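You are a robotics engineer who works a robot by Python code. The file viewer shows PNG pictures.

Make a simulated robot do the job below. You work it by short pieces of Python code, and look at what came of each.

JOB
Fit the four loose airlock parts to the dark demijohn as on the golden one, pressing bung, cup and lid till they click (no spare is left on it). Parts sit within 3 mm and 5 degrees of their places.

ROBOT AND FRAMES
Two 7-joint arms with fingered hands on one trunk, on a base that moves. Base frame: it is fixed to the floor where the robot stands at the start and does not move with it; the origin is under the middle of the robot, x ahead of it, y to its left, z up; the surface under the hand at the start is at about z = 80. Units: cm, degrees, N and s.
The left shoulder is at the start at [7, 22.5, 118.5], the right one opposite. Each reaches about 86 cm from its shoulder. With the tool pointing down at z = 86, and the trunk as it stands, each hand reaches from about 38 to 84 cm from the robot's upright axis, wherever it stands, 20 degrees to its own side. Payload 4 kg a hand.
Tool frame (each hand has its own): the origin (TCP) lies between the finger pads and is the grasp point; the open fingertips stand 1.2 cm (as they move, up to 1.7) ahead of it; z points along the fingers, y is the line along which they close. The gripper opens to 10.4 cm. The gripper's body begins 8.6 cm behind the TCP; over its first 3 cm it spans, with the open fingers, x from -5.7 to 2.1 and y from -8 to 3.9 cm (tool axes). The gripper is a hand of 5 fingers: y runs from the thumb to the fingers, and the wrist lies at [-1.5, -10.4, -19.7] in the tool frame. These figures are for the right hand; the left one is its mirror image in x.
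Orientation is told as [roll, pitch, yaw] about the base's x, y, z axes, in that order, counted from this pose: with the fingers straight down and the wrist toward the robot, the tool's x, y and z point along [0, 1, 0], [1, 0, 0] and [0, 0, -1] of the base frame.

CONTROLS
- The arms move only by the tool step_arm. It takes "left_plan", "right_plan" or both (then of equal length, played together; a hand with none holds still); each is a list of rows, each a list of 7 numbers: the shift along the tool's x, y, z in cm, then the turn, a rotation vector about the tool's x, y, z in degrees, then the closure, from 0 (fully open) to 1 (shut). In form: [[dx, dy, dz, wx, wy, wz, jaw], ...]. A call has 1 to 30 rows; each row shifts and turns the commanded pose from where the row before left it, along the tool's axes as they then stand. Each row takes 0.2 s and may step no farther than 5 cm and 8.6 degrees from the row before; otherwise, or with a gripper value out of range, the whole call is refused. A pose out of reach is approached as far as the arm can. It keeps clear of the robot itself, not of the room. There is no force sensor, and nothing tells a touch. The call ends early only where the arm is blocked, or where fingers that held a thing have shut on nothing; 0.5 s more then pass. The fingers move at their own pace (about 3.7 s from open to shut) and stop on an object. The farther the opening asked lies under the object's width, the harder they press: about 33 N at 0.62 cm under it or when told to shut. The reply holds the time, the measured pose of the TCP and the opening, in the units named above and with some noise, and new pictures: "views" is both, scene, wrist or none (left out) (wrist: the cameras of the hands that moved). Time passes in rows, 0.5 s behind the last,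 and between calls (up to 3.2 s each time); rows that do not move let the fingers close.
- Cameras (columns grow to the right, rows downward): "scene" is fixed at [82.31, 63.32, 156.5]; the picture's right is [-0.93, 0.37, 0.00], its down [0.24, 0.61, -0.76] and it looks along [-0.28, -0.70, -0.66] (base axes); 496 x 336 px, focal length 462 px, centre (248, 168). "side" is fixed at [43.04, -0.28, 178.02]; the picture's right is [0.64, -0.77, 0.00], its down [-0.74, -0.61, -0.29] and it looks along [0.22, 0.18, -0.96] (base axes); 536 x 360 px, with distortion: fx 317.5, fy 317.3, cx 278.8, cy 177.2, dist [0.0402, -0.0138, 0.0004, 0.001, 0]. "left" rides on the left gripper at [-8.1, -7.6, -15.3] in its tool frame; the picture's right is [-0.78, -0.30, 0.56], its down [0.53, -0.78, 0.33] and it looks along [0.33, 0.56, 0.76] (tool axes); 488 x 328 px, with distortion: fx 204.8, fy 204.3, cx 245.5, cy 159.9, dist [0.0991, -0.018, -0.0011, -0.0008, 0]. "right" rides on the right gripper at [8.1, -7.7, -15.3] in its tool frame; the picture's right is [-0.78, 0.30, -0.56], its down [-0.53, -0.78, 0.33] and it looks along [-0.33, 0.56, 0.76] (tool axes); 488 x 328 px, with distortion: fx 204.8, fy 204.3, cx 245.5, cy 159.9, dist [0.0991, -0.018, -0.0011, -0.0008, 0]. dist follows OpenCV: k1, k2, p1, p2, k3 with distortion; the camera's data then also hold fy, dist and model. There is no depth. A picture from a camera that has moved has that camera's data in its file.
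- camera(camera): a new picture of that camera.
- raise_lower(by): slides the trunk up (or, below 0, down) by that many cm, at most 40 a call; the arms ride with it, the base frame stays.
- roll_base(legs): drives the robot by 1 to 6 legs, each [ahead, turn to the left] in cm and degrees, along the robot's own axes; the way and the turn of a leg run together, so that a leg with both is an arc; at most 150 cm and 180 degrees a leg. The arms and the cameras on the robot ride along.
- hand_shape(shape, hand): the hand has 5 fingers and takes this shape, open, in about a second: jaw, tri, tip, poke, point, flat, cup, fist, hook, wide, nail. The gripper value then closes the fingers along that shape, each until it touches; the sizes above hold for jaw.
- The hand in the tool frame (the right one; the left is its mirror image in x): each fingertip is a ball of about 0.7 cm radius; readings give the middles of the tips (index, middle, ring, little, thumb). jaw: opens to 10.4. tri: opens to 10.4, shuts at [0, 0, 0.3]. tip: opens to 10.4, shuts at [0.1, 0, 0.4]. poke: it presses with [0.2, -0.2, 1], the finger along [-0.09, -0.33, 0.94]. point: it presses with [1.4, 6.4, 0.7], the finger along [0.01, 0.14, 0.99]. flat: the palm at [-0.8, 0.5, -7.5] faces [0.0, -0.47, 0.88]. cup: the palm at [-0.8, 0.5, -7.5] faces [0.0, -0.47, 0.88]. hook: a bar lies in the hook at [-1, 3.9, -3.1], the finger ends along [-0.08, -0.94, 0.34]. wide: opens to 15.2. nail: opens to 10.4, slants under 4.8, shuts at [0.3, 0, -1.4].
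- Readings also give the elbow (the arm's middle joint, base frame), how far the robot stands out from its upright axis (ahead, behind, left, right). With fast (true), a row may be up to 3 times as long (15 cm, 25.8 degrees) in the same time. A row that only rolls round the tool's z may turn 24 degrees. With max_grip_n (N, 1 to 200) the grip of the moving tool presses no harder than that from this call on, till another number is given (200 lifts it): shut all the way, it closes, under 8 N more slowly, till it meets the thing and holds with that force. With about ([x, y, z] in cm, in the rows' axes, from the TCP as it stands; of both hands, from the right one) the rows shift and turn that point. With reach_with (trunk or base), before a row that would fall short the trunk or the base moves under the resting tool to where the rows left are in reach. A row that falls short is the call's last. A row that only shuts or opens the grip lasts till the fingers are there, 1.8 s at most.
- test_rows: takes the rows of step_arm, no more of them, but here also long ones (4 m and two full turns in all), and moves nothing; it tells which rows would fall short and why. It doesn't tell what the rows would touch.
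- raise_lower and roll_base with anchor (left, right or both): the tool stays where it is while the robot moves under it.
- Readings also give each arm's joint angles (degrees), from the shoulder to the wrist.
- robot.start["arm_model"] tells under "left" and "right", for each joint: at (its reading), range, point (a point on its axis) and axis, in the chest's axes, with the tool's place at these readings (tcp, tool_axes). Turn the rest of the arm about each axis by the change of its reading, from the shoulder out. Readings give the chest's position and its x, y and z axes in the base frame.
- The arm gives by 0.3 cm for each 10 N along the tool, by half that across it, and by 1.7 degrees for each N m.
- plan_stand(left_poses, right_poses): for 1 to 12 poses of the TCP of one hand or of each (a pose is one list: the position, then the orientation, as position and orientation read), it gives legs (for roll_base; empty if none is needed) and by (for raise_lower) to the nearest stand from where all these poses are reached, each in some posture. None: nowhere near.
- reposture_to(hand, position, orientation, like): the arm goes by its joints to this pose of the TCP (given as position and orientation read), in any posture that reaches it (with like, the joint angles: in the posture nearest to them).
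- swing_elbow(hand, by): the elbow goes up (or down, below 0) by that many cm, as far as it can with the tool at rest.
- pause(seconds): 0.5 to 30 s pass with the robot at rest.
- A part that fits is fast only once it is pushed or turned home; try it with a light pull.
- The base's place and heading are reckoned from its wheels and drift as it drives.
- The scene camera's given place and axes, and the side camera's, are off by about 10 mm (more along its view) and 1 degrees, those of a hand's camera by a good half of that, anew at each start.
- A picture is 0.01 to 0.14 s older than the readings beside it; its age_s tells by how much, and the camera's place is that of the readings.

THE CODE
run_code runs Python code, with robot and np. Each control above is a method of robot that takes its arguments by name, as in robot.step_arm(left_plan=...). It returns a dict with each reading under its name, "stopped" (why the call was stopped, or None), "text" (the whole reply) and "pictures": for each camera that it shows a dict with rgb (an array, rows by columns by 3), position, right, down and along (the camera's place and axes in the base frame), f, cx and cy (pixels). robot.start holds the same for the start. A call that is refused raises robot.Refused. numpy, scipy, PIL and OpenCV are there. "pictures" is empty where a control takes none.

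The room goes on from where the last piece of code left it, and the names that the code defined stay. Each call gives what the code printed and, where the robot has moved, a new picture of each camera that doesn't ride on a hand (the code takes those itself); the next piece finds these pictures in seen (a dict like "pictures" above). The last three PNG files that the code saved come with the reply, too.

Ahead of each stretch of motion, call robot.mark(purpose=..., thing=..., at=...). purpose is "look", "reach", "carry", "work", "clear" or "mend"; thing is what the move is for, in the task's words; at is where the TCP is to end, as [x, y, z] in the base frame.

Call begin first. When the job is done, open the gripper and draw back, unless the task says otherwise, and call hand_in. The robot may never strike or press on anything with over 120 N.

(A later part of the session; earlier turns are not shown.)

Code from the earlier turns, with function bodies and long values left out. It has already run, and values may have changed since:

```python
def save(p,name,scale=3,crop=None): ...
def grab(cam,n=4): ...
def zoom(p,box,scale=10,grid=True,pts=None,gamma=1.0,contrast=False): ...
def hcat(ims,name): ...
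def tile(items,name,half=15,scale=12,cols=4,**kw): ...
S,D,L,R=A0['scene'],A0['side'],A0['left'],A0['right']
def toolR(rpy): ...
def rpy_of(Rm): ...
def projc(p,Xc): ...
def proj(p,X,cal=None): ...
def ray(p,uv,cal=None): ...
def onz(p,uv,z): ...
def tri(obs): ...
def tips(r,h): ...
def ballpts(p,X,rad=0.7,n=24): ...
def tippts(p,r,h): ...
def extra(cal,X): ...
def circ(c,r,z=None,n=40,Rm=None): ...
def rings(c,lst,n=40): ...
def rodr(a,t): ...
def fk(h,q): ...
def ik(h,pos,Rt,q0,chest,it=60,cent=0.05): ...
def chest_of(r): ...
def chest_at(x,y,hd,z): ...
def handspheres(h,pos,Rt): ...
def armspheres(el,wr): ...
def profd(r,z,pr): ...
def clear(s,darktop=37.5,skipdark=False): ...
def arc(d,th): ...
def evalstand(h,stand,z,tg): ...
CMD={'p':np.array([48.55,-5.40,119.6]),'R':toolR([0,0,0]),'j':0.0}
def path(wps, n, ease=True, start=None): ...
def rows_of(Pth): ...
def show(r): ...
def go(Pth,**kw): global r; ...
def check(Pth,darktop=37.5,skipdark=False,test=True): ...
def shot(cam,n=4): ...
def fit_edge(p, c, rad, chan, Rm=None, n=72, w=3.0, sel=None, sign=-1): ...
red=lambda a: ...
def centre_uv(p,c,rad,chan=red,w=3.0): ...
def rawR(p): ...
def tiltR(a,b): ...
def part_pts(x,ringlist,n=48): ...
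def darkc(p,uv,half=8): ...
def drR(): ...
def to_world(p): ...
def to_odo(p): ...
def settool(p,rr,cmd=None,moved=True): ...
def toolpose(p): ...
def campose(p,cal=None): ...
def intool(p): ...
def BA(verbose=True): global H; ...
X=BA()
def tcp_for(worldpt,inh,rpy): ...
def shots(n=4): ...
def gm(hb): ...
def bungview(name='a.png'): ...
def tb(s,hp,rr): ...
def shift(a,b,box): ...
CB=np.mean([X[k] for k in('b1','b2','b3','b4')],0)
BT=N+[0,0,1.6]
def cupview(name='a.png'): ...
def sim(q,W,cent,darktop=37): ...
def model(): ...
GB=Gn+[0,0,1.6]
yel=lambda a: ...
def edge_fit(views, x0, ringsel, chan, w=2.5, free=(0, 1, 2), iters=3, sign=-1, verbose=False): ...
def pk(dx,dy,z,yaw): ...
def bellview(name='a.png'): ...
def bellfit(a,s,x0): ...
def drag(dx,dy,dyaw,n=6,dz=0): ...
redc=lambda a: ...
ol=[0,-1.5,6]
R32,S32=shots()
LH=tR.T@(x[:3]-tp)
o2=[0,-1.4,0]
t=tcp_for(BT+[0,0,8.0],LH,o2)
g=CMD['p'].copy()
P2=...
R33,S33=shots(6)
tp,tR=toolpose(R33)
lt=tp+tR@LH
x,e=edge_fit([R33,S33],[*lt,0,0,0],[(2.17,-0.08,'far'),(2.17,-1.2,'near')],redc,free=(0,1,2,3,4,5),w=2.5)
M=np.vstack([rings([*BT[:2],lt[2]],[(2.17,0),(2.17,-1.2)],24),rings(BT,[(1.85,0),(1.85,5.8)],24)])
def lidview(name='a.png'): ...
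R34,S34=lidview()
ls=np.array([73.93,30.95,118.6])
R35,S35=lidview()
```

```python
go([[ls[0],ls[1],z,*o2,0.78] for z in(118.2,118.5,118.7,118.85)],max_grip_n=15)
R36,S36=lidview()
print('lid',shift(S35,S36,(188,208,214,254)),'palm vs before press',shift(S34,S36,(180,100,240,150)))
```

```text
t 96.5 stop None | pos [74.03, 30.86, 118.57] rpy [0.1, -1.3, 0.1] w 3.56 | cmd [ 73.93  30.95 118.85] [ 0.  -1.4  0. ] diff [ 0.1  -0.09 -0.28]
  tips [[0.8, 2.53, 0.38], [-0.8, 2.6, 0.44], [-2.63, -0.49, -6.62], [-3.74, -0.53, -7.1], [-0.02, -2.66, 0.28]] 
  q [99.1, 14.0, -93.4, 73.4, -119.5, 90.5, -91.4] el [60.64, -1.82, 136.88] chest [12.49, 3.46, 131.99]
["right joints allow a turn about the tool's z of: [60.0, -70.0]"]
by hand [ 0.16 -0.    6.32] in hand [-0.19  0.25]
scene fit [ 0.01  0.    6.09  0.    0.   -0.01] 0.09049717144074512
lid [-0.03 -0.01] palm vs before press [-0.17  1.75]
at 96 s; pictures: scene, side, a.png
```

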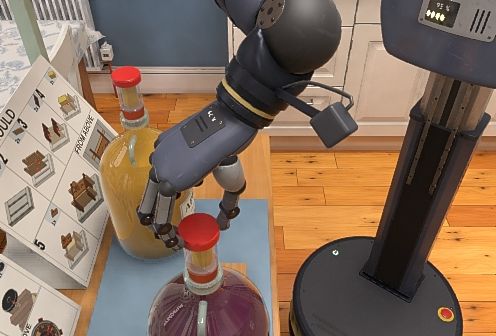

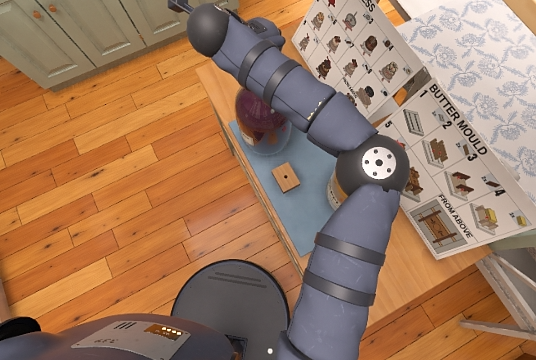

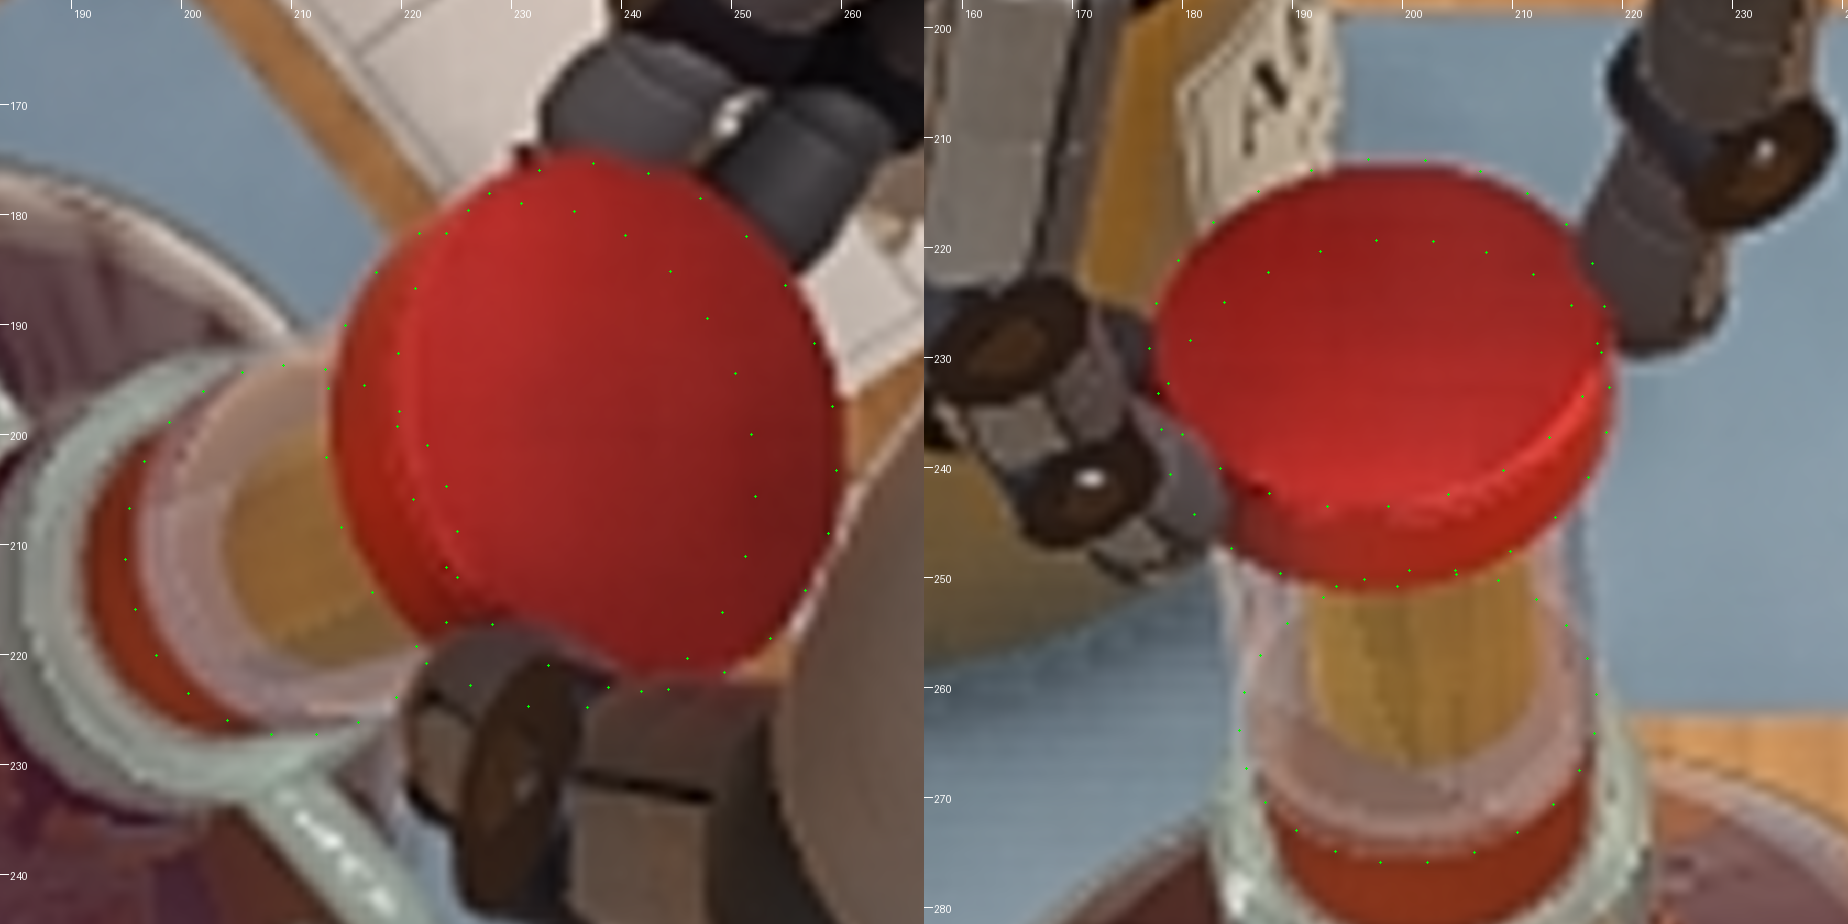

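```python
robot.mark(purpose='clear',thing='lid',at=[58,18,125])
p0=CMD['p'].copy()
P3=np.vstack([[[p0[0],p0[1],118.7,*o2,0.6],[p0[0],p0[1],118.7,*o2,0.42]],path([(p0+[0,0,3.5],o2,0.3),([69,27.5,124.6],[0,-0.5,0],0.15),([58,18,125],[0,0,0],0.0)],11,start=dict(p=np.array([p0[0],p0[1],118.7]),R=toolR(o2),j=0.42))])
print(robot.test_rows(right_plan=rows_of(P3))['text'].split('\n')[0])
go(P3)
R37,S37=shots(6);D37=shot('side',6)
print('lid shift',shift(S36,S37,(188,208,214,254)))
for nm,B_ in(('dark',BT),('golden',GB)):
    V=[S37,D37]
    print(nm,'lid',edge_fit(V,[*(B_+[0,0,6.12]),0,0,0],[(2.17,-0.08,'far'),(2.17,-1.2,'near')],redc,free=(0,1,2,3,4,5),w=2)[0]-[*B_,0,0,0])
    print(nm,'bell foot',edge_fit([S37],[*(B_+[0,0,5.0]),0,0,0],[(1.17,-4.4,'near')],yel,free=(0,1),w=2)[0][:2]-B_[:2])
print('golden moved',shift(S,S37,(108,62,150,130)),'block',shift(D,D37,(266,157,304,197)),'dark neck',shift(S,S37,(186,285,220,310)),'cards',shift(D,D37,(300,10,400,100)),shift(D,D37,(415,100,520,240)))
hcat([zoom(S37,(165,200,235,305),7),zoom(S37,(105,58,155,133),10),zoom(D37,(230,45,420,235),4)],'a.png')
hcat([zoom(R37,(0,0,488,328),3)],'b.png')
```

```text
every row is in reach
t 100.2 stop None | pos [57.96, 17.85, 125.02] rpy [0.0, -0.1, 0.2] w 9.71 | cmd [ 58.  18. 125.] [0. 0. 0.] diff [-0.04 -0.15  0.02]
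  tips [[0.88, 5.8, 0.28], [-0.86, 5.9, 0.41], [-2.48, -0.65, -5.49], [-3.65, -0.98, -6.22], [0.0, -5.85, 0.12]] 
  q [121.4, 29.6, -98.9, 118.6, -96.2, 99.7, -65.7] el [59.11, -12.22, 147.26] chest [12.57, 3.34, 132.1]
["right joints allow a turn about the tool's z of: [270.0, -90.0]"]
lid shift None
dark lid [ 0.    0.05  6.18 -0.94  0.5  -0.  ]
dark bell foot [-0.14 -0.06]
golden lid [-0.    0.07  6.22 -1.58  0.44 -0.06]
golden bell foot [-0.02 -0.01]
golden moved [ 0.03 -0.02] block [ 4.72 -2.1 ] dark neck [0.07 0.01] cards [-0. -0.] [-0.03 -0.03]
at 110 s; pictures: scene, side, a.png, b.png
```

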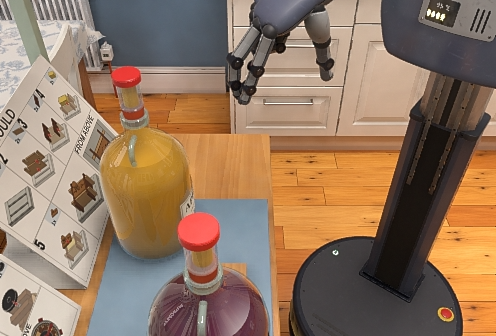

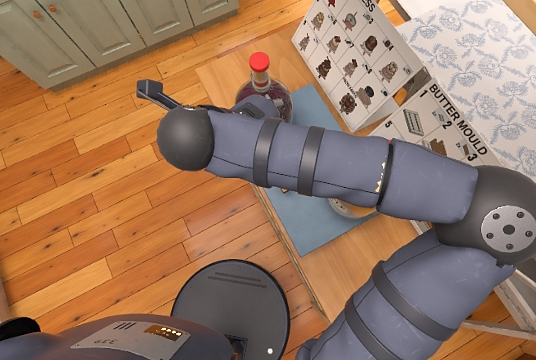

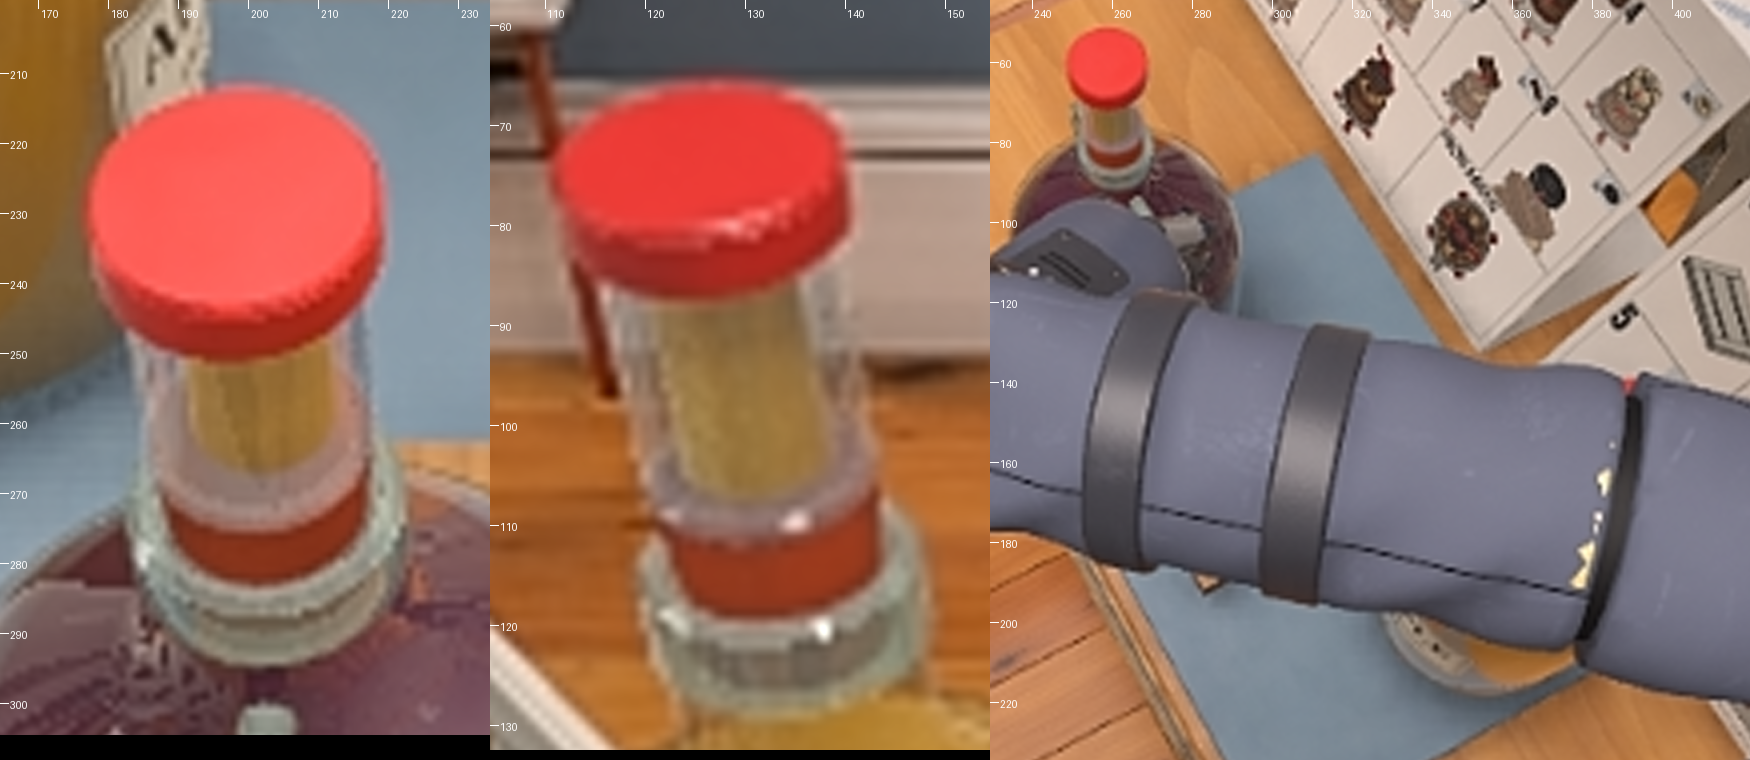

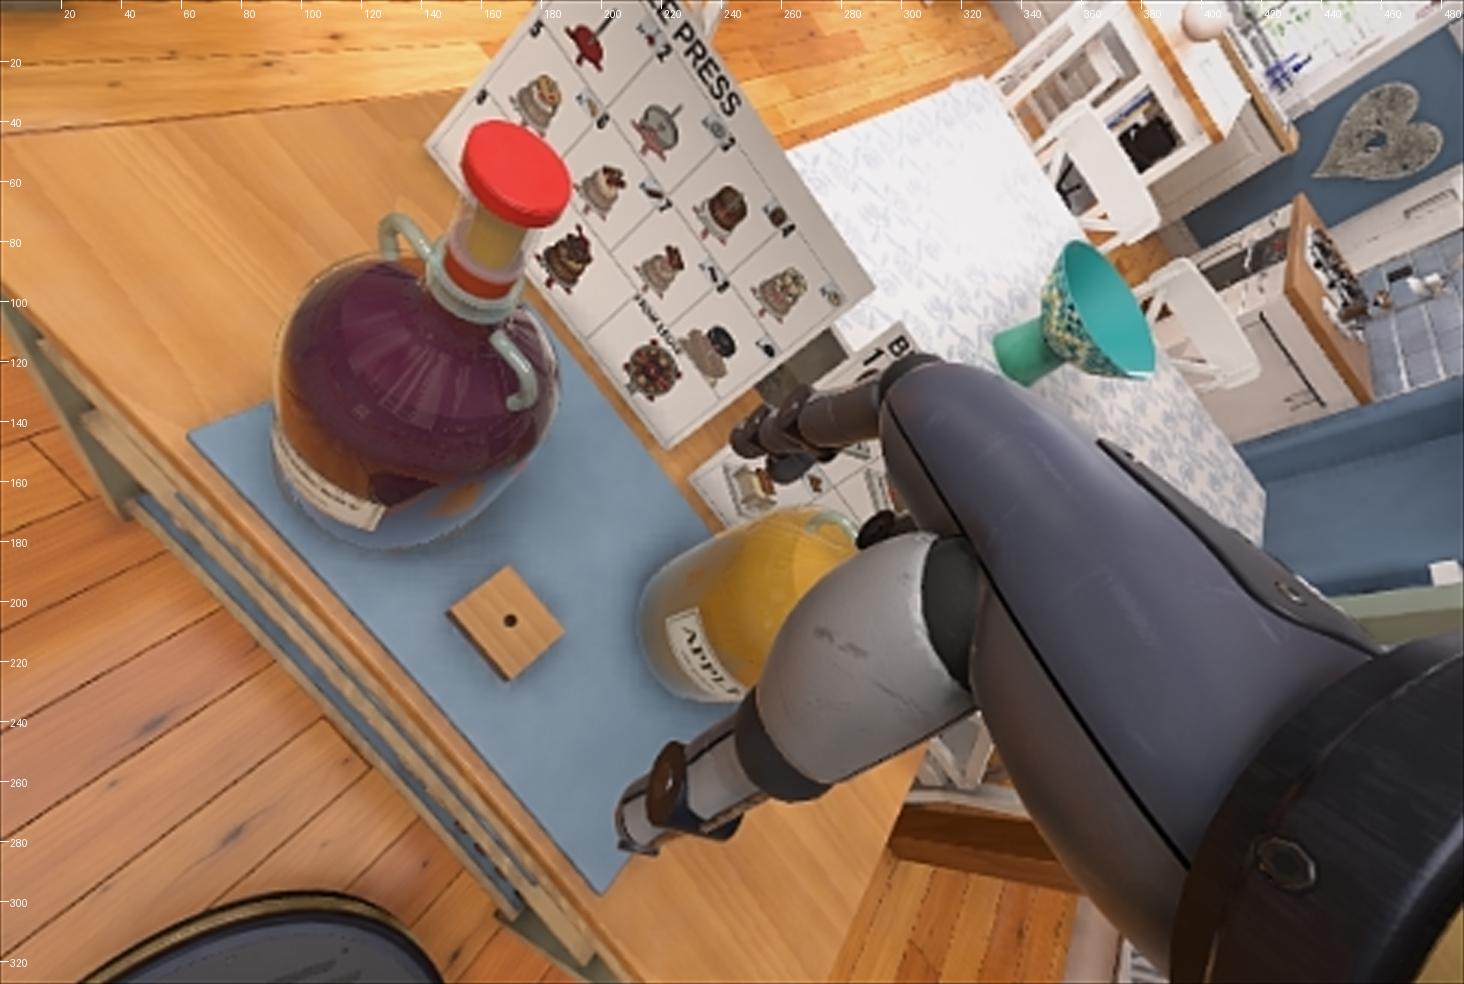

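```python
print('block hole moved',onz(R37,darkc(R37,(170,206),5),CB[2])-CB)
print('lid, same fit as under the pull',edge_fit([S37],[*(BT+[0,0,6.1]),0,0,0],[(2.17,-0.08,'far'),(2.17,-1.2,'near')],redc,free=(0,2,5),w=2.5)[0]-[*BT,0,0,0])
print('bell foot, hand camera',edge_fit([R37],[*(BT+[0,0,5.0]),0,0,0],[(1.17,-4.4,'near')],yel,free=(0,1),w=2.5)[0][:2]-edge_fit([R37],[*(BT+[0,0,6.12]),0,0,0],[(2.17,-0.08,'far'),(2.17,-1.2,'near')],redc,free=(0,1,5),w=2.5)[0][:2])
```

```text
block hole moved [-0.07  0.11  0.  ]
lid, same fit as under the pull [-0.01  0.    6.14  0.    0.    0.01]
bell foot, hand camera [-0.22 -0.12]
at 110 s; pictures: none, as the robot has not moved
```

Request:
hand_in()

```text
Handed in.
```

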